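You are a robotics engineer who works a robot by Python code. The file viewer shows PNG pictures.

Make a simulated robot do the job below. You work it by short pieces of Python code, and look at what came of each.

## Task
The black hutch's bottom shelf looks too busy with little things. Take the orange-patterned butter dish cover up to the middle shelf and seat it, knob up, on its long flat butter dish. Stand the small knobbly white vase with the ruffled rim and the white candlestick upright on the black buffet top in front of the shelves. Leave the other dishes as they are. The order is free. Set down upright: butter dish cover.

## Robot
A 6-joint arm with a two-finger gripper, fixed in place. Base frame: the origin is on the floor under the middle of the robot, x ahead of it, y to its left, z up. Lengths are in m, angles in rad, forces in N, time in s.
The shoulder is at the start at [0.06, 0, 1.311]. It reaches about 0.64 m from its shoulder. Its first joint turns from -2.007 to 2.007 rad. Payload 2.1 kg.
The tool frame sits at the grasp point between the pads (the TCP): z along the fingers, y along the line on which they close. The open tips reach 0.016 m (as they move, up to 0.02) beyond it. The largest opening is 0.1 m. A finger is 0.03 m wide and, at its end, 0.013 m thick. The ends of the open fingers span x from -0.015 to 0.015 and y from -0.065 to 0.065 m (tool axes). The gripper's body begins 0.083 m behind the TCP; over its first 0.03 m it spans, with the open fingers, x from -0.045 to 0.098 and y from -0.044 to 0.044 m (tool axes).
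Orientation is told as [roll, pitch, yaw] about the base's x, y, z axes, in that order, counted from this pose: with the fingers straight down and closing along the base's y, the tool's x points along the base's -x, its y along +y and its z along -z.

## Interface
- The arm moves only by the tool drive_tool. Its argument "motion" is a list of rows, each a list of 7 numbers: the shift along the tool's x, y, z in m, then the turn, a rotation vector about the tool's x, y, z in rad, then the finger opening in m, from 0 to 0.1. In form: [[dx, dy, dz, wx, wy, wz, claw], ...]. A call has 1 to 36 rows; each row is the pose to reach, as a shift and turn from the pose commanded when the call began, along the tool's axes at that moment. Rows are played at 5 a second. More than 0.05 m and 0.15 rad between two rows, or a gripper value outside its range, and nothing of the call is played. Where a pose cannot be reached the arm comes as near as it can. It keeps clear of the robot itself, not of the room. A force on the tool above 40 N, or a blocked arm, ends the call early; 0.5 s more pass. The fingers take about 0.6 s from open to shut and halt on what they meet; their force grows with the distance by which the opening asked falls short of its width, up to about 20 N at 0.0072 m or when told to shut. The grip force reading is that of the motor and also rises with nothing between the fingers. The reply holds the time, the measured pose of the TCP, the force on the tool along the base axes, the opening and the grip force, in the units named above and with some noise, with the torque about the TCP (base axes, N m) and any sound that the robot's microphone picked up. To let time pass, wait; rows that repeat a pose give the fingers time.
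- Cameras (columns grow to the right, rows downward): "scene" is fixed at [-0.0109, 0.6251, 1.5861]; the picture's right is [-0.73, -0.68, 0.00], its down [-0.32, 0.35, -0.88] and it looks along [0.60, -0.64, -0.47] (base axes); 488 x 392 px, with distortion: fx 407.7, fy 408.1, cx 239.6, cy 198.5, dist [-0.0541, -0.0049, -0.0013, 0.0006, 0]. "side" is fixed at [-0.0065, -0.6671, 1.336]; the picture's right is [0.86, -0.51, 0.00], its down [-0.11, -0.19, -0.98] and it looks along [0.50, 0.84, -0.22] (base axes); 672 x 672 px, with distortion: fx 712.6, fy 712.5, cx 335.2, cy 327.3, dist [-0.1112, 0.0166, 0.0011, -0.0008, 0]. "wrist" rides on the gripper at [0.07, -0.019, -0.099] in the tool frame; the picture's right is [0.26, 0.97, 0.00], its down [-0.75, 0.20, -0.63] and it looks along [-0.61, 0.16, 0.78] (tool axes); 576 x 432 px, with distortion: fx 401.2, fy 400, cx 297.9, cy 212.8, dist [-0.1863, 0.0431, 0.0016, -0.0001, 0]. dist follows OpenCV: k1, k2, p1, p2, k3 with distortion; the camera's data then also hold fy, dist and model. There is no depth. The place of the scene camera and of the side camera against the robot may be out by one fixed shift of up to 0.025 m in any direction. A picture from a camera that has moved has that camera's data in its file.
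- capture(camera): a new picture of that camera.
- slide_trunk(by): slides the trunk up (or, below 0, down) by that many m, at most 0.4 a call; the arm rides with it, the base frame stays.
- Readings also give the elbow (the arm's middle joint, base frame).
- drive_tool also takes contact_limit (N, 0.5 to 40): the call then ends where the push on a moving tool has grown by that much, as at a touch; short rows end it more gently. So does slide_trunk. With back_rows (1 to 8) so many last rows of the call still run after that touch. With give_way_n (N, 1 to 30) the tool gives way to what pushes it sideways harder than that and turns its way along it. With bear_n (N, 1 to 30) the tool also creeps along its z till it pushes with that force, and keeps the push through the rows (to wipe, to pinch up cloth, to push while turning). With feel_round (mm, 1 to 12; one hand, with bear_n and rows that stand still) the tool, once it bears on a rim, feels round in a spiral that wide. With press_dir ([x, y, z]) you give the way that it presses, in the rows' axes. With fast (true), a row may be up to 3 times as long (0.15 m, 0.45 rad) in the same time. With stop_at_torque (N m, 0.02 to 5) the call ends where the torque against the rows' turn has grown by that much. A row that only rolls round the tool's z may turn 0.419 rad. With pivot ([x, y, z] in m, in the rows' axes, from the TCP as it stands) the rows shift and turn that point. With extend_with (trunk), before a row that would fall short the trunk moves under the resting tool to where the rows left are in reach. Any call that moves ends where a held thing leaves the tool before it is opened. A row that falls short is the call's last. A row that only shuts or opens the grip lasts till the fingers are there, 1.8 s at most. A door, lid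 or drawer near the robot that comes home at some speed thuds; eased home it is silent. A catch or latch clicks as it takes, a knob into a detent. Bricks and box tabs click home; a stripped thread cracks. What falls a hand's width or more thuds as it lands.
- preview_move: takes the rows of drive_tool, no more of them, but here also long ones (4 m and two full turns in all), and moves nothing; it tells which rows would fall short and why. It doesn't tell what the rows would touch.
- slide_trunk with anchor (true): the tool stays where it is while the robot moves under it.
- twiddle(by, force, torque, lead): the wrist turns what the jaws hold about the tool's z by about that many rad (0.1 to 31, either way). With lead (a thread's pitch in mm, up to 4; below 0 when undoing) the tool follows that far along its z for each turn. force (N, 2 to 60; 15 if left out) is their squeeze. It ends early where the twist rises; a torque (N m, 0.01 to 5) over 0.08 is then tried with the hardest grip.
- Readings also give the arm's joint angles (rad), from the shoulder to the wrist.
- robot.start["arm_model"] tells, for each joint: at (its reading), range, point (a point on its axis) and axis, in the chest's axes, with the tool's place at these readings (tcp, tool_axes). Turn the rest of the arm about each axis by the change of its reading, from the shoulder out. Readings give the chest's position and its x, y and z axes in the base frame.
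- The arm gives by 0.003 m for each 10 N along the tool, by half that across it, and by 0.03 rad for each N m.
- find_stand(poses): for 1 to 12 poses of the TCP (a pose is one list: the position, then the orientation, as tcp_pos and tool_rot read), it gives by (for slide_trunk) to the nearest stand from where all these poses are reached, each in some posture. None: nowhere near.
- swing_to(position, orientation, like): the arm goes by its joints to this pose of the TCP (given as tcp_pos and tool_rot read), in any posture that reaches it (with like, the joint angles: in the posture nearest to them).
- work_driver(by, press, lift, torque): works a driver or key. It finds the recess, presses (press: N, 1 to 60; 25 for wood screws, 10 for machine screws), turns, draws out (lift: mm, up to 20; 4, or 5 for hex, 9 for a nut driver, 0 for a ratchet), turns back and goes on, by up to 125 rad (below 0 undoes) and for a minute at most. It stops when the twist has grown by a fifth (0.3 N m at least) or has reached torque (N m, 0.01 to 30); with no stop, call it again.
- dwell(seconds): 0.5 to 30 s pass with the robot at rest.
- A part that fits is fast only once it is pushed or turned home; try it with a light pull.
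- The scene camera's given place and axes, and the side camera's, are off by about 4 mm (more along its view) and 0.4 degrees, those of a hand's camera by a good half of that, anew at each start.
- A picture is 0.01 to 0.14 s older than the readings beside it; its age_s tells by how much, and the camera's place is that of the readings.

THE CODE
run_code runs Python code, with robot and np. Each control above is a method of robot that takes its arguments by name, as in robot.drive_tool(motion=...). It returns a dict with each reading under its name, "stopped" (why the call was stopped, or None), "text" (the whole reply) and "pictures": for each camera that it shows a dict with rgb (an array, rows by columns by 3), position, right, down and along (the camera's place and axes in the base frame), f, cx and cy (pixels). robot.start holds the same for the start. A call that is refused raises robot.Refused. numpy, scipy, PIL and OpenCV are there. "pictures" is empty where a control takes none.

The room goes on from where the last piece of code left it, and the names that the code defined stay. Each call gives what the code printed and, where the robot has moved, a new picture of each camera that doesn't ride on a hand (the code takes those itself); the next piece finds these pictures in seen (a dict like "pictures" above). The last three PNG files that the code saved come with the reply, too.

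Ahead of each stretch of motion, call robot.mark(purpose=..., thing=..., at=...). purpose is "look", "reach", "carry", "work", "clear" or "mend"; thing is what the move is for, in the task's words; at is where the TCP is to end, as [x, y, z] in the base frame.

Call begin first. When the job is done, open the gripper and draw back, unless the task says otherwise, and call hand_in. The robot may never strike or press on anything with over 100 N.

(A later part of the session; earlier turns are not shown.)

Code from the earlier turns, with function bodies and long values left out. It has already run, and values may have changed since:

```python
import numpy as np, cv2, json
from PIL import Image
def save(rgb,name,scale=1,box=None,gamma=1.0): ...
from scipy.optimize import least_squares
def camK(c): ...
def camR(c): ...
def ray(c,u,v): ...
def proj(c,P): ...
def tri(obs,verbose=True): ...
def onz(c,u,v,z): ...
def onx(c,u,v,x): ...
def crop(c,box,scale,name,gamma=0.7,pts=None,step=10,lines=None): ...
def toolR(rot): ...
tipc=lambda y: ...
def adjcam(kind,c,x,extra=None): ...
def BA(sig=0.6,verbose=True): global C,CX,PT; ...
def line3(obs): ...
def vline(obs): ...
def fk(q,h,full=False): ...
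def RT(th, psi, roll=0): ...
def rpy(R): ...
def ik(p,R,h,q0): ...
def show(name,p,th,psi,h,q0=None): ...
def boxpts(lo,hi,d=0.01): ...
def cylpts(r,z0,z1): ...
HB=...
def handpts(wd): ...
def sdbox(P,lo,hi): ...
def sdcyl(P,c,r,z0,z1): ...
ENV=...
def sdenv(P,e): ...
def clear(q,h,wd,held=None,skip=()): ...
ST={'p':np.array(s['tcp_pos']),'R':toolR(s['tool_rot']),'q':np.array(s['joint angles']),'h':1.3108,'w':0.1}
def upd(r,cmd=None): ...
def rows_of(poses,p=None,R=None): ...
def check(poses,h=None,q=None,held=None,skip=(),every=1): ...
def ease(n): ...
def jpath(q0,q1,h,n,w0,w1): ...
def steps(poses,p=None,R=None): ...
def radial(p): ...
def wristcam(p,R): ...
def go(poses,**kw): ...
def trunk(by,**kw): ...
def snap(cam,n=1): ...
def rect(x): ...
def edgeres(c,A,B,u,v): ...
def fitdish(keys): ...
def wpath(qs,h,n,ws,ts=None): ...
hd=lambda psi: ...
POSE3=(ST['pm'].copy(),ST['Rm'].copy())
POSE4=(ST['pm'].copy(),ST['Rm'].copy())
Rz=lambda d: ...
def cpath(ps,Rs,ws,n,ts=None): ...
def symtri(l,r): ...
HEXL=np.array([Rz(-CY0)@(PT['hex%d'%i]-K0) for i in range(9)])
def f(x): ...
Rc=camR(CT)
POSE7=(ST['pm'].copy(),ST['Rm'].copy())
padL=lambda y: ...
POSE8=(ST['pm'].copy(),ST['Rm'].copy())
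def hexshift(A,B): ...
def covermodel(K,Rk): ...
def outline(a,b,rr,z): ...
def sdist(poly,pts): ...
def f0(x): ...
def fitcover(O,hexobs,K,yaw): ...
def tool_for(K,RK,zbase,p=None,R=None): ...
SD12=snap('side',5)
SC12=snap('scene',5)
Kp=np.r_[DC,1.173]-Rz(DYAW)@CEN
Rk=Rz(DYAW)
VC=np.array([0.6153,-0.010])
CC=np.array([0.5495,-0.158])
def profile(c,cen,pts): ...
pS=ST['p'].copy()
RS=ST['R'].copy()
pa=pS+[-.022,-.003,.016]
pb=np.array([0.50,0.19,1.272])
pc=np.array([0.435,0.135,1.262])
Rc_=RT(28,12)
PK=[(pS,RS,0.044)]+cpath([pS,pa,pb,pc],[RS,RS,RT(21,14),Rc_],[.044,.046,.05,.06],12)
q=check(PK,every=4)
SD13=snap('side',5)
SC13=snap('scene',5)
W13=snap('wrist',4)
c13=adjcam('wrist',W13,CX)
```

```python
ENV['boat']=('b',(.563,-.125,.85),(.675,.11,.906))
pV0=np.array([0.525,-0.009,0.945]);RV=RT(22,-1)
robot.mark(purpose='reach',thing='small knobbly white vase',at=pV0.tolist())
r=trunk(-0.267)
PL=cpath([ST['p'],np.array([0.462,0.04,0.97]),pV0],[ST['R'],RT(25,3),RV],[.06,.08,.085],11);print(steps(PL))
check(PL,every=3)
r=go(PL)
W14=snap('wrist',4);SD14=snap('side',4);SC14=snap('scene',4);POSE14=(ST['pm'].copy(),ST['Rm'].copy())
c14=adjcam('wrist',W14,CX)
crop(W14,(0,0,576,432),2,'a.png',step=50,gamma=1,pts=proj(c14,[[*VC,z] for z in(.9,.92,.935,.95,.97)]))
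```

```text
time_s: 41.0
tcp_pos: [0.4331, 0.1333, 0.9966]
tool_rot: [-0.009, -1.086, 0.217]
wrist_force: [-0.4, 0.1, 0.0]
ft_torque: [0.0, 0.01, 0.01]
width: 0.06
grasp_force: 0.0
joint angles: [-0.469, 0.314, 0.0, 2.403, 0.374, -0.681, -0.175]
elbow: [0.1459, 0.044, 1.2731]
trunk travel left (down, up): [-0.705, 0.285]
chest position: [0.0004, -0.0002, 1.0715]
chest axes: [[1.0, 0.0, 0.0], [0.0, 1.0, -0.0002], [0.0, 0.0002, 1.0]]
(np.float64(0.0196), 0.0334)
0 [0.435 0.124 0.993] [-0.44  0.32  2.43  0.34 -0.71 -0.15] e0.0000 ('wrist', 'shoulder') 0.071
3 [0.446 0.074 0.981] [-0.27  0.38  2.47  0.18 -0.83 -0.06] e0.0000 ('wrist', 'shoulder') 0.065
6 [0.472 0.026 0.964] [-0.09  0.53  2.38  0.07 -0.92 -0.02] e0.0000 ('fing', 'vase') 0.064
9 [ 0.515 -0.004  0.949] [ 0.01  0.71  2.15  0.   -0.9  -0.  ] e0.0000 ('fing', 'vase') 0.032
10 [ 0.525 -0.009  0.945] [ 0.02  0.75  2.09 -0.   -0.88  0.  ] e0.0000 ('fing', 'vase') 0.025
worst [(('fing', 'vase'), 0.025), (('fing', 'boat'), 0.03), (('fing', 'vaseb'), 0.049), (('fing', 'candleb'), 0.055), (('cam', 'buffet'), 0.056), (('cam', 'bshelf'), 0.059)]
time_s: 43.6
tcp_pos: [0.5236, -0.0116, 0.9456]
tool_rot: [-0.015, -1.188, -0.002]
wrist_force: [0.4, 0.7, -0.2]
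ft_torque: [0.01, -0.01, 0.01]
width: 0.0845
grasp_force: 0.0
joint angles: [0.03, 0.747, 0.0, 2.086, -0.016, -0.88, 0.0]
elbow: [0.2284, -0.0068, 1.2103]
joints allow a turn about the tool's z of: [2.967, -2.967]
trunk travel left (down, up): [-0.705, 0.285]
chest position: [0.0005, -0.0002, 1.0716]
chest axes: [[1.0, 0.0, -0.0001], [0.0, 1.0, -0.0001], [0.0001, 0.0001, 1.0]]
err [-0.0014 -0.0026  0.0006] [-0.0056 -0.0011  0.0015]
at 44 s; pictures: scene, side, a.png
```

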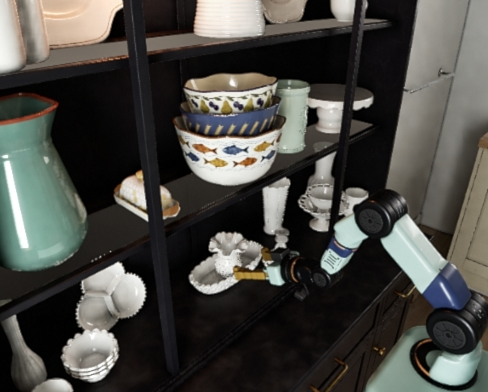

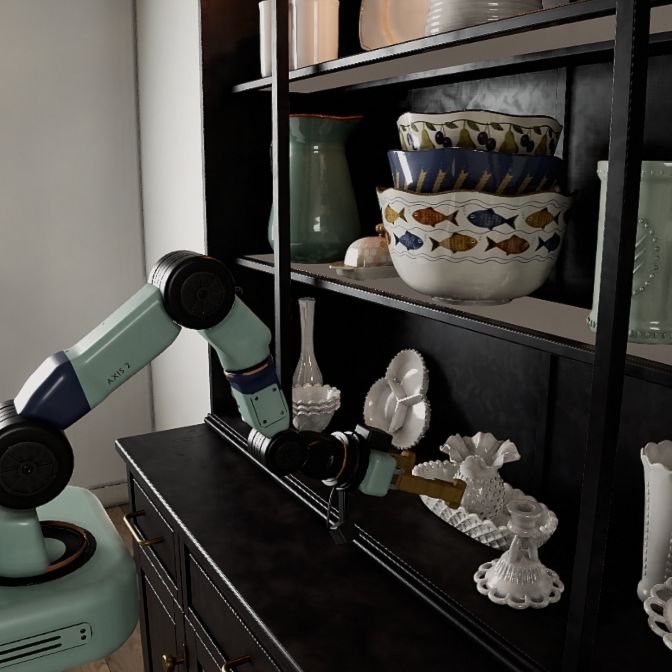

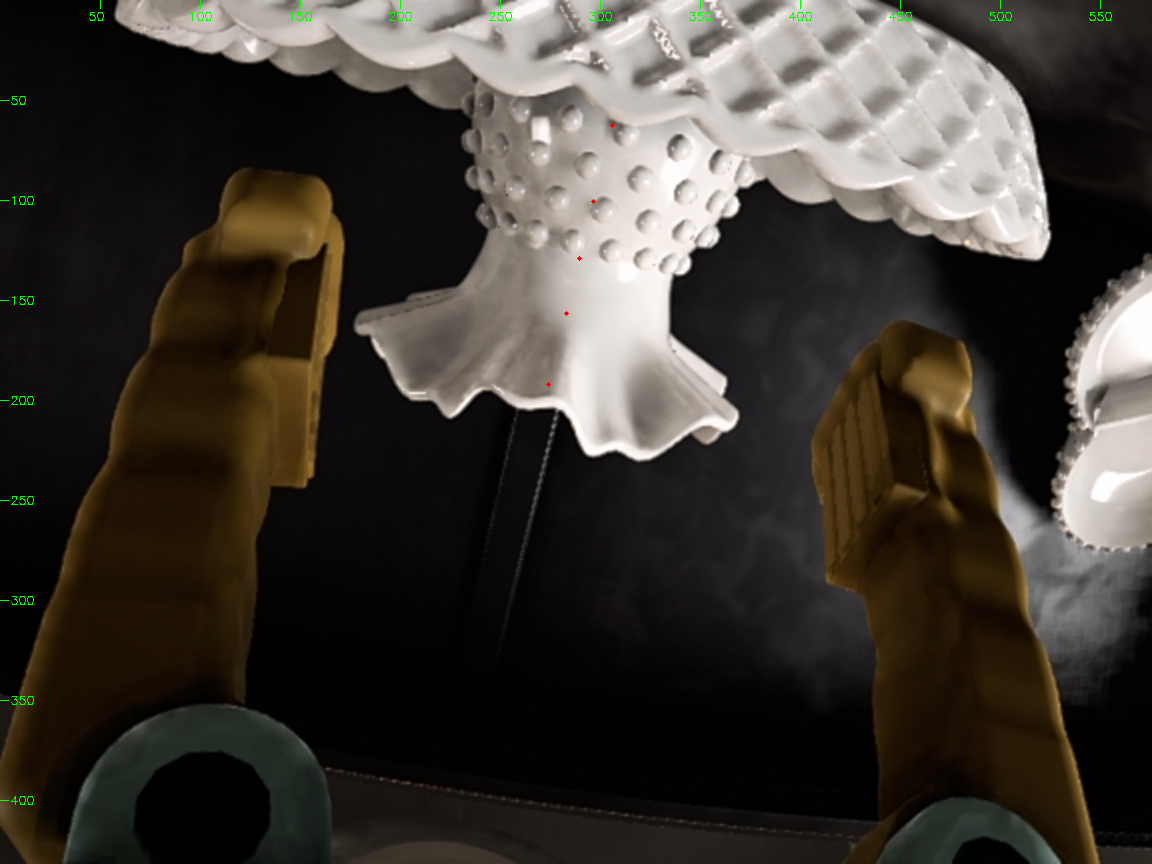

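```python
def rectify(c,cen,z0,z1,half,name,ppm=8000,gamma=1.0,n=None):
    if n is None: n=np.r_[cen-c['position'][:2],0]
    n=np.array(n,float);n/=np.linalg.norm(n);t=np.array([n[1],-n[0],0])
    S,Z=np.meshgrid(np.arange(-half,half,1/ppm),np.arange(z1,z0,-1/ppm))
    P=np.r_[cen,0]+S[...,None]*t+Z[...,None]*np.array([0,0,1.])
    Q=(P.reshape(-1,3)-c['position'])@camR(c).T;x=Q[:,0]/Q[:,2];y=Q[:,1]/Q[:,2];k=c['dist'];r2=x*x+y*y;g=1+k[0]*r2+k[1]*r2*r2
    u=c['f']*(x*g+2*k[2]*x*y+k[3]*(r2+2*x*x))+c['cx'];v=c['fy']*(y*g+k[2]*(r2+2*y*y)+2*k[3]*x*y)+c['cy']
    im=cv2.remap((255*(c['rgb']/255.)**gamma).astype(np.uint8),u.reshape(S.shape).astype(np.float32),v.reshape(S.shape).astype(np.float32),cv2.INTER_CUBIC)
    for z in np.arange(np.ceil(z0*100)/100,z1,0.01):
        p=int((z1-z)*ppm);cv2.line(im,(0,p),(im.shape[1],p),(0,160,0),1);cv2.putText(im,'%.2f'%z,(2,p-2),0,.45,(0,255,0),1)
    for s_ in np.arange(-np.floor(half*100)/100,half,0.01):
        p=int((s_+half)*ppm);cv2.line(im,(p,0),(p,im.shape[0]),(0,160,0),1);cv2.putText(im,'%.2f'%s_,(p+2,12),0,.45,(0,255,0),1)
    Image.fromarray(im).save(name)
rectify(c14,VC,0.875,0.995,0.07,'a.png',gamma=.8);print(c14['position'])
```

```text
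[ 0.4056 -0.0271  0.9185]
at 44 s; pictures: a.png
```

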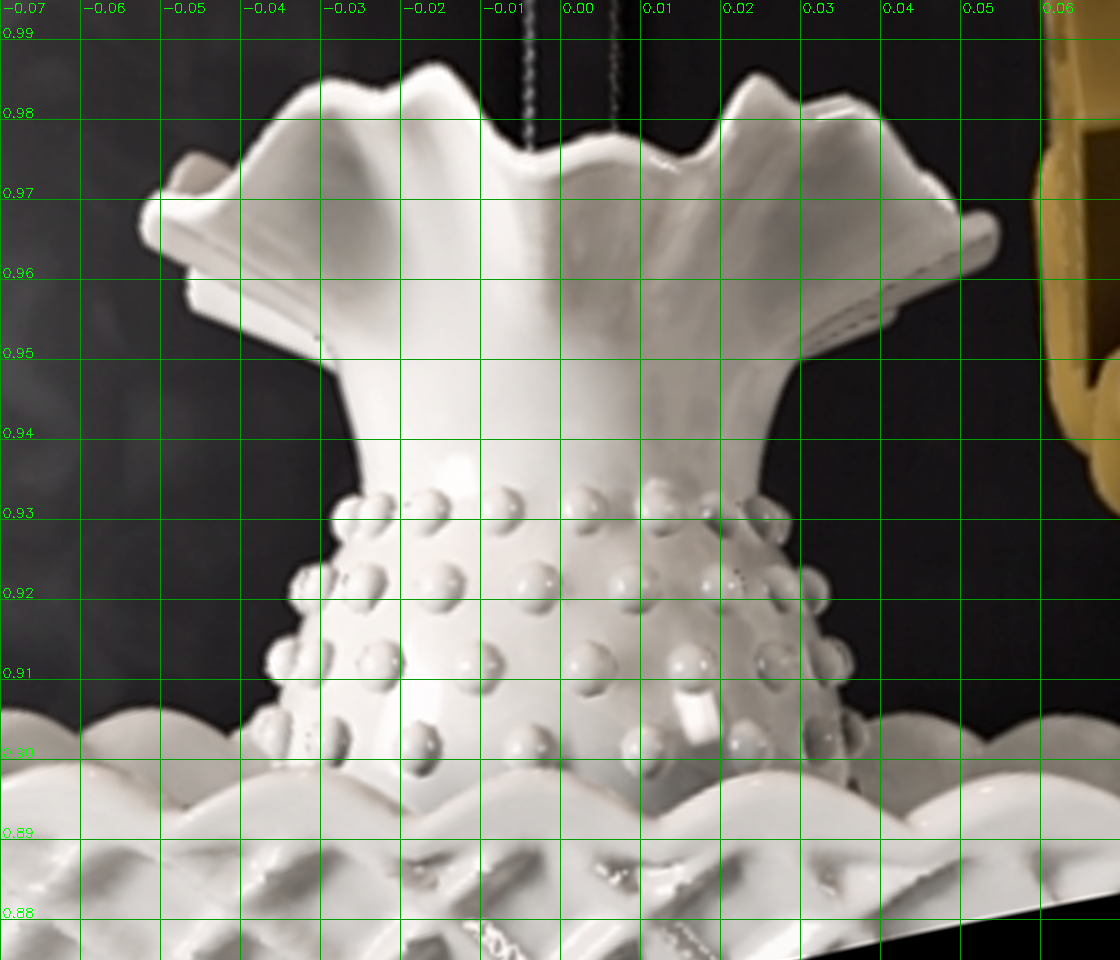

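```python
P12=(np.array([0.6148,0.2207,1.2432]),toolR([-0.05,-1.279,0.285]));P11=(np.array([0.6148,0.2191,1.269]),toolR([-0.053,-1.283,0.297]))
obs=[(POSE4,'sd',257,477),(POSE7,'sd',259.5,491.5),(P11,'sd',330,257),(P12,'sd',329,274.7),(POSE3,'sd',235.5,480),(POSE8,'sd',259,482)]
o=least_squares(lambda x:np.concatenate([proj(C[k],P[0]+P[1]@x)[0]-[u,v] for P,k,u,v in obs]),[.1,-.03,-.11]);print(o.x,o.fun.round(1))
cs=np.array([[a,b,c_] for a in(-1,1) for b in(-1,1) for c_ in(-1,1)])*0.013
cube=cs@Rc+np.array([0.0698,-0.0193,-0.0994])-0.013*Rc[2]
for th in(14,16,18,20): print(th,(cube@RT(th,0).T)[:,2].min().round(4),(RT(th,0)@o.x).round(4))
pw=cube@POSE14[1].T+POSE14[0]
a=crop(SD14,(305,495,375,565),10,None,gamma=.45,pts=proj(C['sd'],pw));u,v=proj(C['sc'],pw).mean(0).astype(int)
b=crop(SC14,(u-35,v-35,u+35,v+35),10,None,gamma=.5,pts=proj(C['sc'],pw))
Image.fromarray(np.hstack([a,b])).save('a.png')
# buffet top height from its left side edge
def xline(obs):
    f=lambda p:[(lambda o,d:(o-np.array([0,p[0],p[1]]))@np.cross(d,[1,0,0])/np.linalg.norm(np.cross(d,[1,0,0])))(*ray(c,u,v)) for c,pts in obs for u,v in pts]
    r=least_squares(f,[.6,.83]);print(r.x,np.round(r.fun*1000,1))
xline([(C['sd'],[(125,437),(160,430.5),(200,423.3)]),(C['w0'],[(510,94),(490,130),(474,159)]),(C['w1'],[(525,85),(570,66)]),(C['w2'],[(550,226),(573,220)])])
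```

```text
[ 0.0961 -0.0153 -0.1084] [ 2.   0.6 -0.5 -0.3 -0.7 -0.5 -1.1 -0.1 -0.   0.3  0.3  0.2]
14 -0.0688 [-0.1284 -0.0153 -0.067 ]
16 -0.0642 [-0.1307 -0.0153 -0.0625]
18 -0.0595 [-0.1328 -0.0153 -0.0579]
20 -0.0547 [-0.1347 -0.0153 -0.0533]
[0.6096 0.8352] [-0.  -0.3 -0.   0.8  0.5 -0.6 -0.1 -1.2  0.1  0.8]
at 44 s; pictures: a.png
```

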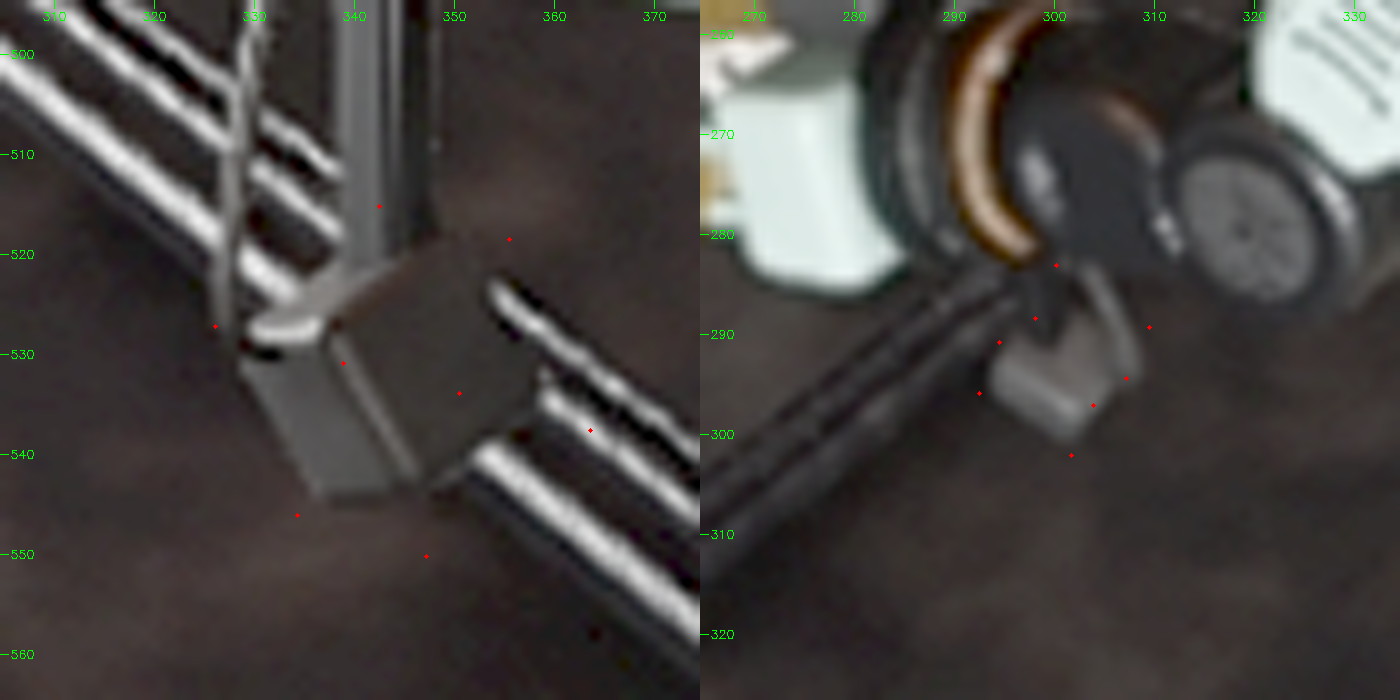

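```python
HB['cam']=np.vstack([boxpts((-.012,)*3,(.012,)*3,.006)@Rc+np.array([0.0698,-0.0193,-0.0994])-0.012*Rc[2],boxpts((.03,-.03,-.135),(.07,-.005,-.11))])
VT=np.array([0.6153,-0.0115,0.935]);RV=RT(17,-1);pV=VT-RV@np.array([0,0,-0.004])
PM=cpath([ST['p'],pV+[-.06,.001,.003],pV],[ST['R'],RT(18,-1),RV],[.085]*3,9);print(steps(PM))
check(PM,skip=['vase'],every=2)
robot.mark(purpose='reach',thing='small knobbly white vase',at=pV.tolist())
r=go(PM+[(pV,RV,w_) for w_ in(.068,.058,.046)],contact_limit=5)
W15=snap('wrist',4);SD15=snap('side',4);SC15=snap('scene',4);POSE15=(ST['pm'].copy(),ST['Rm'].copy())
crop(W15,(0,0,576,432),2,'a.png',step=50,gamma=.6)
a=crop(SD14,(400,420,570,570),4,None,gamma=.7,step=20);b=crop(SD15,(400,420,570,570),4,None,gamma=.7,step=20)
Image.fromarray(np.hstack([a,b])).save('b.png')
```

```text
(np.float64(0.0133), 0.021)
0 [ 0.531 -0.009  0.943] [ 0.02  0.78  2.05 -0.   -0.89  0.  ] e0.0000 ('fing', 'boat') 0.024
2 [ 0.549 -0.01   0.938] [ 0.02  0.86  1.94 -0.01 -0.9   0.  ] e0.0000 ('fing', 'boat') 0.011
4 [ 0.575 -0.011  0.936] [ 0.02  0.95  1.78 -0.01 -0.84  0.  ] e0.0000 ('fing', 'boat') 0.009
6 [ 0.6   -0.011  0.934] [ 0.02  1.03  1.59 -0.01 -0.74  0.  ] e0.0000 ('fing', 'vaseb') 0.004
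8 [ 0.619 -0.012  0.934] [ 0.02  1.09  1.44 -0.01 -0.66  0.  ] e0.0000 ('fing', 'vaseb') 0.004
worst [(('fing', 'vaseb'), 0.004), (('fing', 'boat'), 0.008), (('cam', 'bshelf'), 0.014), (('cam', 'buffet'), 0.039), (('body', 'boat'), 0.039), (('body', 'vaseb'), 0.048)]
time_s: 49.0
tcp_pos: [0.6187, -0.0129, 0.9349]
tool_rot: [-0.002, -1.273, -0.012]
wrist_force: [-0.1, 0.4, 0.0]
mean force: [0.29, 0.38, -0.13]
ft_torque: [0.06, 0.05, -0.01]
width: 0.0556
grasp_force: 18.7
joint angles: [0.026, 1.089, 0.0, 1.435, -0.017, -0.654, 0.009]
elbow: [0.2669, -0.0013, 1.1439]
joints allow a turn about the tool's z of: [2.967, -2.967]
trunk travel left (down, up): [-0.705, 0.285]
chest position: [0.0006, -0.0002, 1.0716]
chest axes: [[1.0, 0.0001, -0.0002], [-0.0001, 1.0, -0.0002], [0.0002, 0.0002, 1.0]]
err [-0.0004 -0.0013  0.0011] [-0.0006  0.0011  0.0035]
at 49 s; pictures: scene, side, a.png, b.png
```

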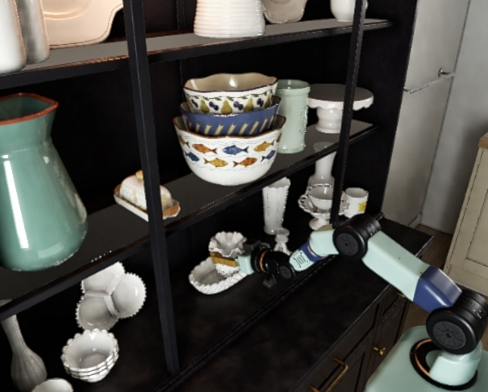

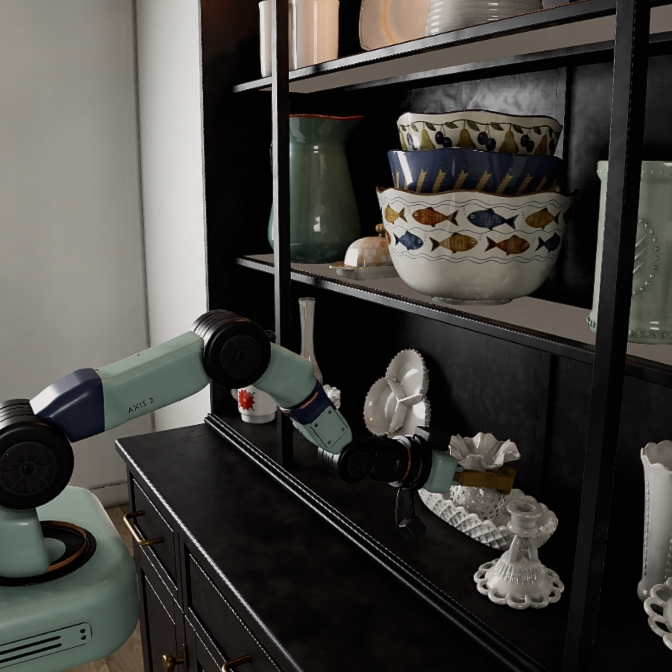

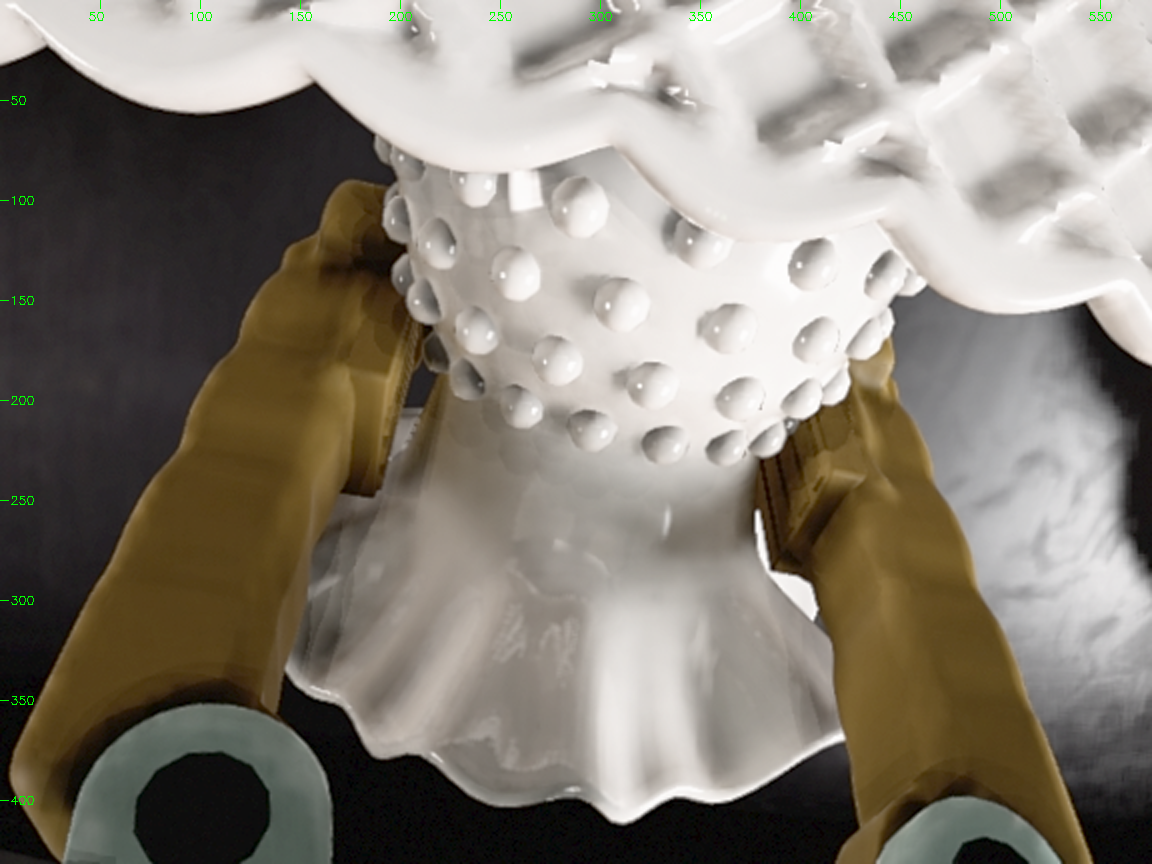

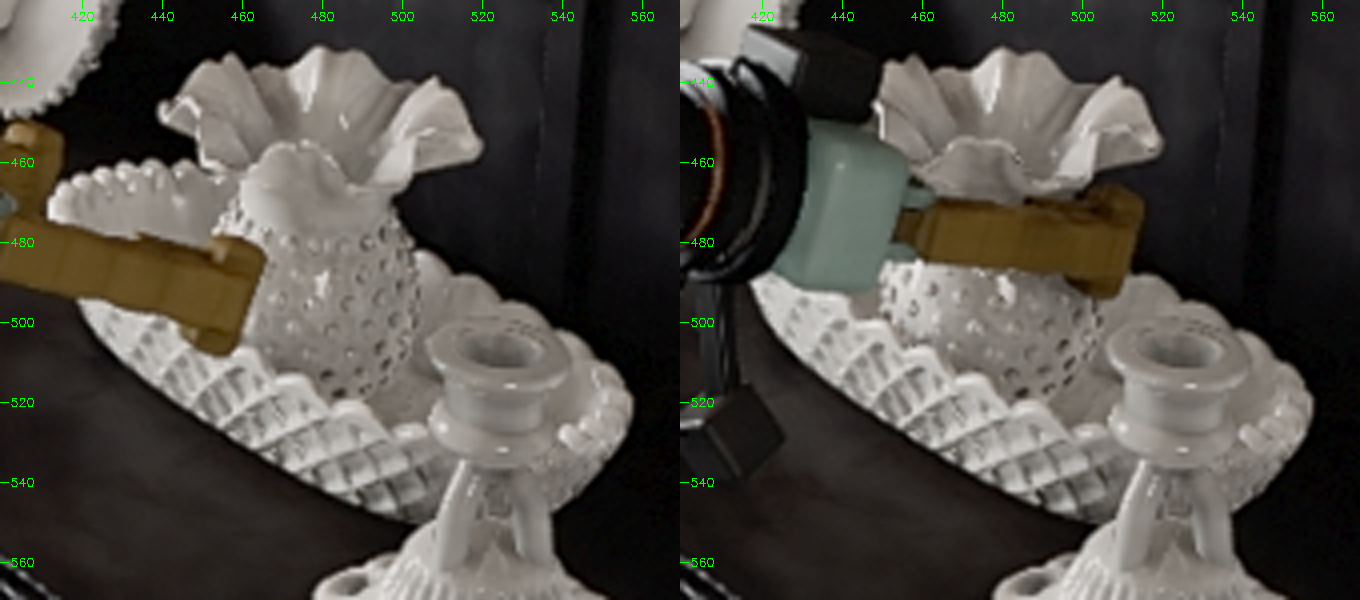

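```python
pV1=pV+[-0.006,0,0.058]
PN=cpath([pV,pV+[0,0,.03],pV1],[RV]*3,[.046]*3,8)
robot.mark(purpose='carry',thing='small knobbly white vase',at=pV1.tolist())
r=go(PN)
W16=snap('wrist',4);SD16=snap('side',4);SC16=snap('scene',4);POSE16=(ST['pm'].copy(),ST['Rm'].copy())
a=crop(W15,(100,0,500,432),2,None,step=50,gamma=.9);b=crop(W16,(100,0,500,432),2,None,step=50,gamma=.9)
Image.fromarray(np.hstack([a,b])).save('a.png')
rectify(C['sd']|{'rgb':SD16['rgb']},VC+[-.006,0],0.9,1.05,0.07,'b.png',ppm=6000,gamma=.7)
```

```text
time_s: 50.9
tcp_pos: [0.614, -0.0133, 0.9915]
tool_rot: [-0.009, -1.272, -0.009]
wrist_force: [-0.2, 0.0, -2.9]
ft_torque: [0.01, -0.05, -0.03]
width: 0.0556
grasp_force: 18.6
joint angles: [0.03, 0.876, 0.0, 1.541, -0.023, -0.548, 0.014]
elbow: [0.2479, -0.0072, 1.19]
joints allow a turn about the tool's z of: [2.967, -2.967]
trunk travel left (down, up): [-0.705, 0.285]
chest position: [0.0007, -0.0003, 1.0716]
chest axes: [[1.0, 0.0, -0.0003], [0.0, 1.0, -0.0001], [0.0003, 0.0001, 1.0]]
err [ 0.0009 -0.0017 -0.0003] [-0.0026  0.0021 -0.0002]
at 51 s; pictures: scene, side, a.png, b.png
```

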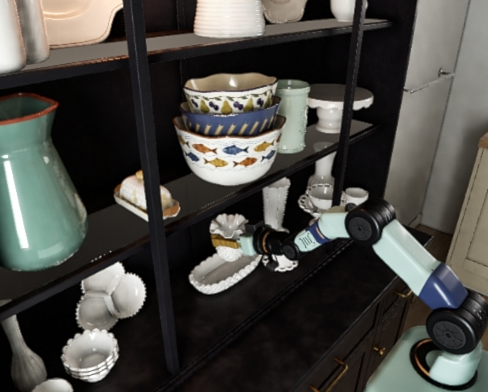

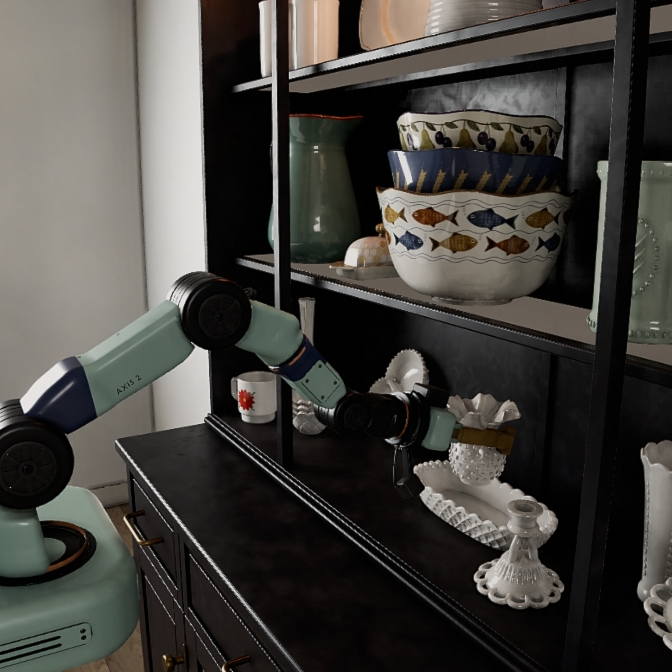

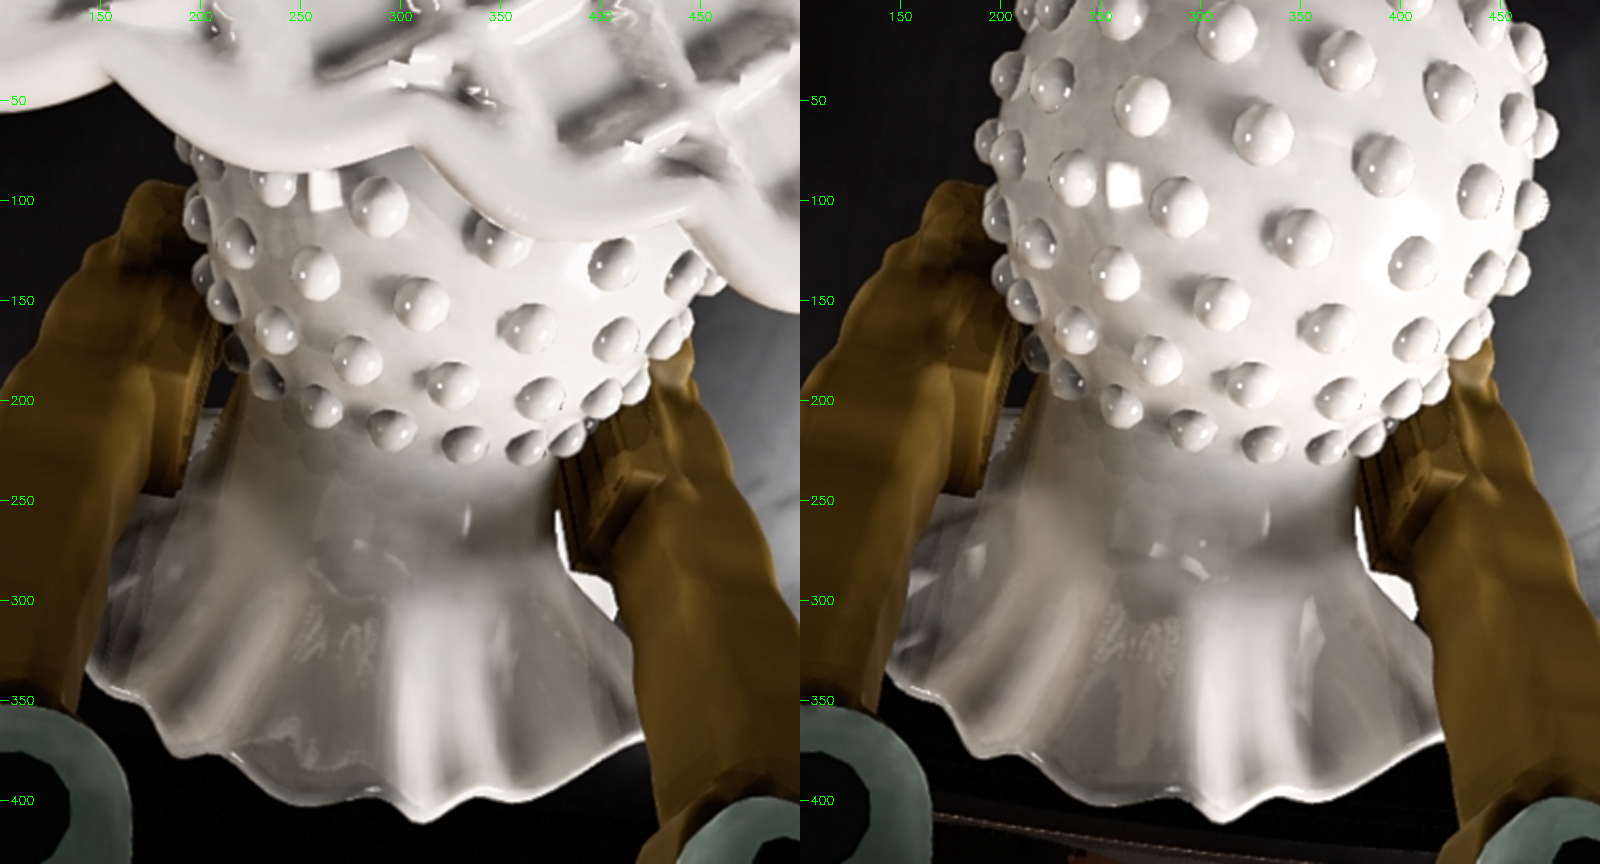

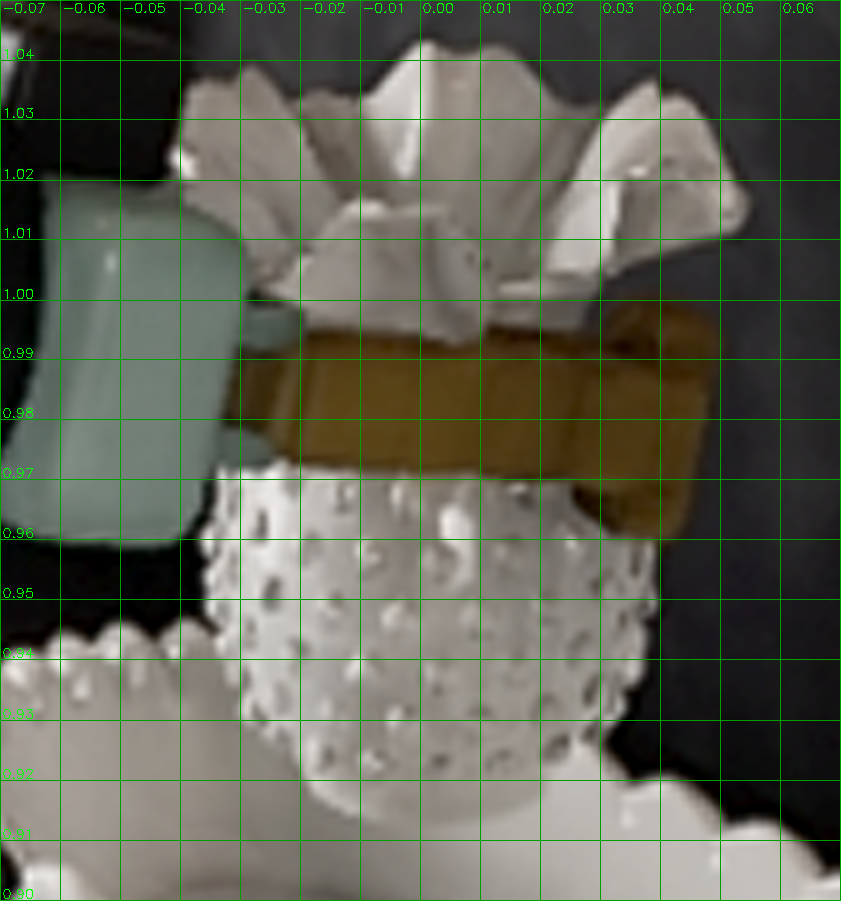

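```python
vaseL=np.vstack([cylpts(.02,-.072,-.07),cylpts(.038,-.055,-.01),cylpts(.054,.02,.04)])
heldV=((vaseL+[VT[0],VT[1],pV[2]])-pV)@RV
RP=RT(17,62);pPut=np.array([0.375,0.195,0.9065])
PO=cpath([ST['p'],np.array([.51,.025,.99]),np.array([.415,.135,.962]),pPut+[0,0,.012]],[RV,RT(17,17),RT(17,48),RP],[.046]*4,20);print(steps(PO))
q=check(PO,held=heldV,skip=['vase','vaseb'],every=2)
VB=pPut+RP@np.array([0,0,-.004])
E2=dict(ENV)
ENV['vase']=('c',tuple(VB[:2]),.054,.925,.946);ENV['vaseb']=('c',tuple(VB[:2]),.037,.835,.89)
RCn=RT(20,-18);CT_=np.array([0.5495,-0.1595,0.9405]);pCn=CT_-RCn@np.array([0,0,-.003]);pC0=pCn-0.075*hd(-18)+[0,0,.01]
pr1=pPut-0.062*hd(62)+[0,0,.003];pr2=np.array([0.36,0.085,0.95]);pr3=np.array([0.43,-0.04,0.965])
PR=cpath([pPut,pr1,pr2,pr3,pC0],[RP,RT(17,60),RT(22,48),RT(22,10),RCn],[.09,.09,.085,.07,.065],22);print(steps(PR,pPut,RP))
q=check([(pPut,RP,.09)]+PR,q=q)
```

```text
(np.float64(0.0215), 0.0754)
0 [ 0.602 -0.01   0.992] [ 0.04  0.84  1.63 -0.08 -0.6   0.05] e0.0000 ('held', 'boat') 0.014
2 [ 0.574 -0.003  0.992] [ 0.07  0.75  1.82 -0.23 -0.72  0.13] e0.0000 ('held', 'boat') 0.014
4 [0.542 0.009 0.991] [ 0.11  0.68  2.01 -0.38 -0.84  0.17] e0.0000 ('held', 'boat') 0.014
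6 [0.509 0.026 0.99 ] [ 0.15  0.62  2.17 -0.53 -0.96  0.19] e0.0000 ('held', 'boat') 0.035
8 [0.479 0.05  0.986] [ 0.18  0.59  2.26 -0.7  -1.05  0.19] e0.0000 ('held', 'bshelf') 0.054
10 [0.453 0.082 0.979] [ 0.17  0.61  2.32 -0.82 -1.12  0.16] e0.0000 ('held', 'bshelf') 0.047
12 [0.429 0.115 0.969] [ 0.13  0.64  2.35 -0.92 -1.18  0.13] e0.0000 ('held', 'bshelf') 0.038
14 [0.408 0.144 0.958] [ 0.08  0.7   2.34 -0.98 -1.22  0.09] e0.0000 ('held', 'bshelf') 0.039
16 [0.392 0.169 0.941] [ 0.02  0.78  2.32 -1.01 -1.25  0.03] e0.0000 ('held', 'buffet') 0.034
18 [0.379 0.188 0.925] [-0.02  0.86  2.28 -1.03 -1.28 -0.01] e0.0000 ('held', 'buffet') 0.018
19 [0.375 0.195 0.919] [-0.04  0.89  2.27 -1.03 -1.28 -0.02] e0.0000 ('held', 'buffet') 0.011
worst [(('held', 'buffet'), 0.011), (('held', 'boat'), 0.013), (('cam', 'buffet'), 0.024), (('held', 'bshelf'), 0.037), (('fing', 'bshelf'), 0.056), (('wrist', 'chest'), 0.058)]
(np.float64(0.0214), 0.0945)
0 [0.375 0.195 0.906] [-0.04  0.95  2.24 -1.03 -1.3  -0.04] e0.0000 ('fing', 'vase') -0.005
1 [0.366 0.183 0.907] [ 0.01  0.95  2.29 -1.06 -1.32 -0.09] e0.0000 ('fing', 'vase') -0.003
2 [0.356 0.168 0.907] [ 0.08  0.94  2.35 -1.11 -1.34 -0.14] e0.0000 ('fing', 'vase') 0.004
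3 [0.348 0.152 0.908] [ 0.17  0.94  2.39 -1.17 -1.34 -0.18] e0.0000 ('fing', 'vase') 0.005
4 [0.346 0.136 0.91 ] [ 0.24  0.92  2.41 -1.23 -1.33 -0.19] e0.0000 ('fing', 'vase') 0.006
5 [0.348 0.121 0.919] [ 0.29  0.85  2.46 -1.22 -1.3  -0.17] e0.0000 ('fing', 'vase') 0.001
6 [0.352 0.107 0.934] [ 0.34  0.74  2.52 -1.22 -1.26 -0.11] e0.0000 ('fing', 'vase') 0.003
7 [0.358 0.091 0.947] [ 0.37  0.63  2.55 -1.22 -1.21 -0.04] e0.0000 ('fing', 'vase') 0.010
8 [0.364 0.075 0.952] [ 0.41  0.59  2.57 -1.19 -1.19 -0.01] e0.0007 ('fing', 'vase') 0.018
9 [0.372 0.057 0.956] [ 0.45  0.57  2.57 -1.15 -1.19  0.01] e0.0032 ('fing', 'vase') 0.029
10 [0.381 0.04  0.959] [ 0.47  0.55  2.57 -1.09 -1.18  0.03] e0.0042 ('wrist', 'shoulder') 0.044
11 [0.392 0.022 0.961] [ 0.47  0.54  2.57 -1.   -1.17  0.04] e0.0037 ('wrist', 'shoulder') 0.044
12 [0.403 0.004 0.963] [ 0.46  0.53  2.57 -0.9  -1.16  0.04] e0.0021 ('wrist', 'shoulder') 0.045
13 [ 0.414 -0.013  0.964] [ 0.45  0.52  2.56 -0.78 -1.14  0.04] e0.0000 ('wrist', 'shoulder') 0.046
14 [ 0.425 -0.031  0.965] [ 0.43  0.52  2.54 -0.68 -1.12  0.05] e0.0000 ('wrist', 'shoulder') 0.050
15 [ 0.434 -0.048  0.965] [ 0.41  0.53  2.51 -0.57 -1.11  0.06] e0.0000 ('wrist', 'shoulder') 0.055
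16 [ 0.443 -0.064  0.964] [ 0.4   0.55  2.48 -0.47 -1.1   0.05] e0.0000 ('wrist', 'shoulder') 0.061
17 [ 0.451 -0.079  0.962] [ 0.38  0.58  2.44 -0.37 -1.09  0.05] e0.0000 ('fing', 'candle') 0.061
18 [ 0.458 -0.094  0.96 ] [ 0.36  0.61  2.4  -0.28 -1.08  0.04] e0.0000 ('fing', 'candle') 0.053
19 [ 0.465 -0.107  0.957] [ 0.35  0.64  2.35 -0.2  -1.06  0.03] e0.0000 ('fing', 'candle') 0.047
20 [ 0.471 -0.119  0.954] [ 0.34  0.67  2.31 -0.12 -1.05  0.02] e0.0000 ('fing', 'candle') 0.041
21 [ 0.477 -0.129  0.952] [ 0.32  0.69  2.27 -0.06 -1.04  0.01] e0.0000 ('fing', 'candle') 0.038
22 [ 0.481 -0.137  0.949] [ 0.32  0.72  2.23 -0.   -1.03  0.  ] e0.0000 ('fing', 'candle') 0.036
worst [(('fing', 'vase'), -0.005), (('fing', 'vaseb'), 0.006), (('cam', 'buffet'), 0.012), (('body', 'vase'), 0.017), (('wrist', 'chest'), 0.022), (('fore', 'chest'), 0.032)]
at 51 s; pictures: none, as the robot has not moved
```

```python
ENV.update(E2)
RP=RT(17,70);pPut=np.array([0.374,0.235,0.9065])
PO=cpath([ST['p'],np.array([.515,.035,.99]),np.array([.42,.16,.962]),pPut+[0,0,.012]],[RV,RT(17,21),RT(17,54),RP],[.046]*4,21);print(steps(PO))
q=check(PO,held=heldV,skip=['vase','vaseb'],every=3)
VB=pPut+RP@np.array([0,0,-.004])
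ENV['vase']=('c',tuple(VB[:2]),.054,.928,.946);ENV['vaseb']=('c',tuple(VB[:2]),.037,.835,.89)
def fromwrist(wp,th,psi): R=RT(th,psi);return np.array(wp)+0.22*R[:,2],R
pr1=pPut-0.045*hd(70)+[0,0,.002];pr1b=pPut-0.085*hd(68)+[0,0,.008]
pr2,Rr2=fromwrist((.265,-.06,1.005),20,52);pr3,Rr3=fromwrist((.268,-.066,1.03),21,15)
PR=cpath([pPut,pr1,pr1b,pr2,pr3,pC0],[RP,RP,RT(17,68),Rr2,Rr3,RCn],[.09,.09,.09,.075,.065,.065],22);print(steps(PR,pPut,RP))
q=check([(pPut,RP,.09)]+PR,q=q)
print(robot.preview_move(motion=rows_of(PO))['text'])
```

```text
(np.float64(0.0223), 0.0774)
0 [ 0.603 -0.009  0.992] [ 0.04  0.84  1.63 -0.09 -0.6   0.06] e0.0000 ('held', 'boat') 0.014
3 [0.562 0.007 0.991] [ 0.09  0.73  1.89 -0.36 -0.77  0.18] e0.0000 ('held', 'boat') 0.013
6 [0.516 0.034 0.99 ] [ 0.15  0.64  2.1  -0.63 -0.94  0.24] e0.0000 ('held', 'boat') 0.032
9 [0.475 0.077 0.984] [ 0.16  0.62  2.21 -0.85 -1.06  0.24] e0.0000 ('held', 'bshelf') 0.052
12 [0.439 0.131 0.971] [ 0.09  0.67  2.24 -0.98 -1.14  0.2 ] e0.0000 ('held', 'bshelf') 0.039
15 [0.407 0.179 0.954] [-0.    0.75  2.22 -1.07 -1.18  0.16] e0.0000 ('held', 'bshelf') 0.037
18 [0.384 0.217 0.931] [-0.1   0.86  2.16 -1.09 -1.21  0.11] e0.0000 ('held', 'buffet') 0.024
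20 [0.374 0.235 0.918] [-0.15  0.92  2.11 -1.1  -1.22  0.1 ] e0.0000 ('held', 'buffet') 0.011
worst [(('held', 'buffet'), 0.011), (('held', 'boat'), 0.013), (('cam', 'buffet'), 0.024), (('held', 'bshelf'), 0.035), (('fing', 'bshelf'), 0.056), (('held', 'postL'), 0.058)]
(np.float64(0.0238), 0.1041)
0 [0.374 0.235 0.906] [-0.15  0.98  2.08 -1.09 -1.24  0.08] e0.0000 ('fing', 'vase') -0.004
1 [0.369 0.22  0.907] [-0.1   0.97  2.12 -1.14 -1.25  0.05] e0.0000 ('fing', 'vase') -0.000
2 [0.363 0.203 0.908] [-0.03  0.96  2.16 -1.2  -1.27  0.02] e0.0000 ('fing', 'vase') 0.006
3 [0.355 0.185 0.909] [ 0.06  0.94  2.22 -1.26 -1.28 -0.02] e0.0000 ('fing', 'vase') 0.008
4 [0.344 0.164 0.913] [ 0.15  0.92  2.29 -1.33 -1.29 -0.07] e0.0000 ('fing', 'vase') 0.013
5 [0.344 0.147 0.917] [ 0.22  0.89  2.34 -1.34 -1.28 -0.08] e0.0000 ('fing', 'vase') 0.020
6 [0.356 0.132 0.921] [ 0.25  0.85  2.35 -1.31 -1.27 -0.06] e0.0000 ('fing', 'vase') 0.018
7 [0.375 0.118 0.925] [ 0.27  0.82  2.33 -1.26 -1.24 -0.01] e0.0000 ('fing', 'vase') 0.016
8 [0.392 0.103 0.93 ] [ 0.28  0.78  2.32 -1.2  -1.21  0.04] e0.0000 ('fing', 'vase') 0.024
9 [0.406 0.086 0.934] [ 0.3   0.76  2.33 -1.13 -1.2   0.05] e0.0000 ('fing', 'vase') 0.040
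10 [0.421 0.068 0.939] [ 0.31  0.73  2.34 -1.04 -1.18  0.07] e0.0000 ('cam', 'buffet') 0.051
11 [0.435 0.05  0.943] [ 0.31  0.71  2.34 -0.95 -1.16  0.08] e0.0000 ('cam', 'buffet') 0.056
12 [0.448 0.031 0.947] [ 0.31  0.69  2.33 -0.85 -1.13  0.1 ] e0.0000 ('cam', 'buffet') 0.061
13 [0.458 0.012 0.95 ] [ 0.31  0.67  2.33 -0.74 -1.1   0.1 ] e0.0000 ('cam', 'buffet') 0.064
14 [ 0.465 -0.007  0.951] [ 0.31  0.67  2.33 -0.64 -1.09  0.09] e0.0000 ('cam', 'buffet') 0.065
15 [ 0.469 -0.026  0.951] [ 0.31  0.67  2.33 -0.53 -1.08  0.08] e0.0000 ('cam', 'buffet') 0.065
16 [ 0.473 -0.045  0.951] [ 0.31  0.67  2.33 -0.43 -1.08  0.06] e0.0000 ('fing', 'candleb') 0.057
17 [ 0.475 -0.064  0.951] [ 0.31  0.67  2.32 -0.34 -1.07  0.05] e0.0000 ('fing', 'candle') 0.048
18 [ 0.478 -0.082  0.951] [ 0.31  0.68  2.31 -0.26 -1.07  0.04] e0.0000 ('fing', 'candle') 0.037
19 [ 0.479 -0.098  0.951] [ 0.31  0.69  2.29 -0.18 -1.06  0.03] e0.0000 ('fing', 'candle') 0.033
20 [ 0.48  -0.113  0.95 ] [ 0.31  0.7   2.27 -0.11 -1.04  0.02] e0.0000 ('fing', 'candle') 0.032
21 [ 0.481 -0.126  0.95 ] [ 0.31  0.71  2.25 -0.05 -1.03  0.01] e0.0000 ('fing', 'candle') 0.034
22 [ 0.481 -0.137  0.949] [ 0.32  0.72  2.23 -0.   -1.03  0.  ] e0.0000 ('fing', 'candle') 0.036
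worst [(('fing', 'vase'), -0.004), (('fing', 'vaseb'), 0.008), (('cam', 'buffet'), 0.012), (('body', 'vase'), 0.017), (('fing', 'candle'), 0.032), (('fing', 'bshelf'), 0.033)]
every row is in reach
at 51 s; pictures: scene, side
```

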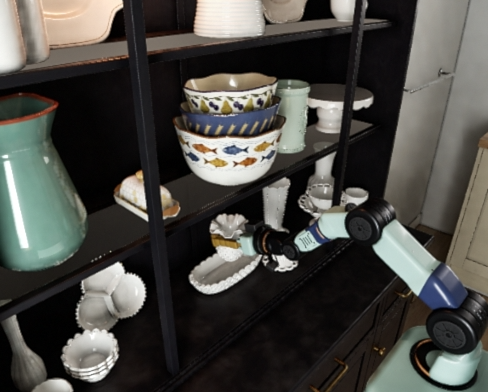

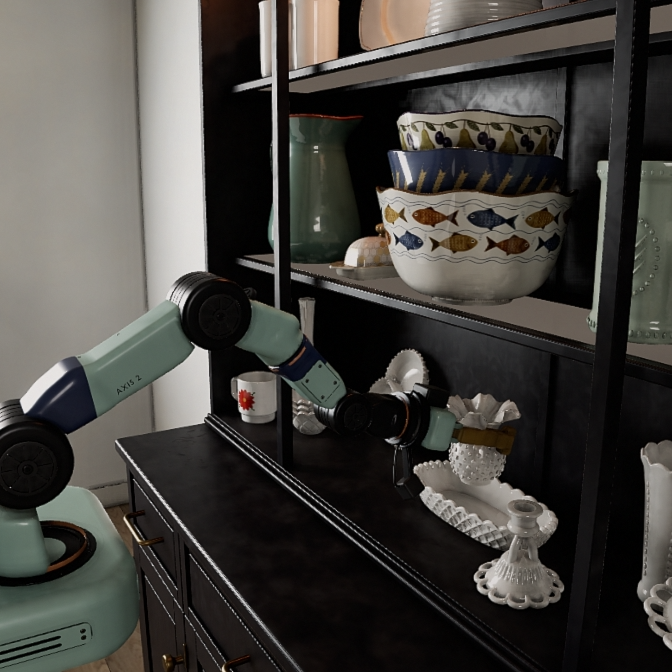

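```python
robot.mark(purpose='carry',thing='small knobbly white vase',at=pPut.tolist())
r=go(PO)
if r['stopped'] is None and abs(r['width']-0.0556)<0.002:
    dzs=[.008,.005,.003,.0015,.0003,-.0009,-.0021,-.0033,-.0045,-.0057,-.007]
    r=go([(pPut+[0,0,d],RP,.046) for d in dzs],contact_limit=3)
W17=snap('wrist',3);SD17=snap('side',4);SC17=snap('scene',4)
a=crop(W16,(100,0,500,432),2,None,step=50,gamma=.9);b=crop(W17,(100,0,500,432),2,None,step=50,gamma=.9)
Image.fromarray(np.hstack([a,b])).save('a.png')
crop(SD17,(160,400,340,580),5,'b.png',gamma=.55,step=20)
```

```text
time_s: 55.5
tcp_pos: [0.3729, 0.2329, 0.9192]
tool_rot: [-0.021, -1.27, 1.242]
wrist_force: [-0.7, 0.0, -1.7]
ft_torque: [0.01, -0.02, 0.02]
width: 0.0552
grasp_force: 18.2
joint angles: [-0.148, 0.915, 0.0, 2.117, -1.105, -1.218, 0.096]
elbow: [0.2476, 0.0272, 1.1843]
joints allow a turn about the tool's z of: [2.793, -2.967]
trunk travel left (down, up): [-0.705, 0.285]
chest position: [0.0007, 0.0001, 1.0716]
chest axes: [[1.0, 0.0, -0.0003], [0.0, 1.0, -0.0005], [0.0003, 0.0005, 1.0]]
err [-0.0011 -0.0021  0.0007] [-0.0059 -0.0045  0.0002]
time_s: 57.6
tcp_pos: [0.3733, 0.2331, 0.9064]
tool_rot: [-0.019, -1.272, 1.239]
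wrist_force: [0.0, 0.1, -0.4]
ft_torque: [-0.02, 0.01, -0.02]
width: 0.0552
grasp_force: 18.0
joint angles: [-0.147, 0.976, 0.0, 2.084, -1.098, -1.232, 0.072]
elbow: [0.2539, 0.0282, 1.167]
joints allow a turn about the tool's z of: [2.793, -2.967]
trunk travel left (down, up): [-0.707, 0.283]
chest position: [0.0003, -0.0004, 1.0716]
chest axes: [[1.0, 0.0, 0.0001], [0.0, 1.0, 0.0], [-0.0001, 0.0, 1.0]]
stopped in row 8: the force on the tool changed by as much as was asked; the commanded pose now lies on the row's line, as far along as the tool got
err [-0.0007 -0.0019  0.0069] [-0.0038 -0.0046 -0.0009]
at 58 s; pictures: scene, side, a.png, b.png
```

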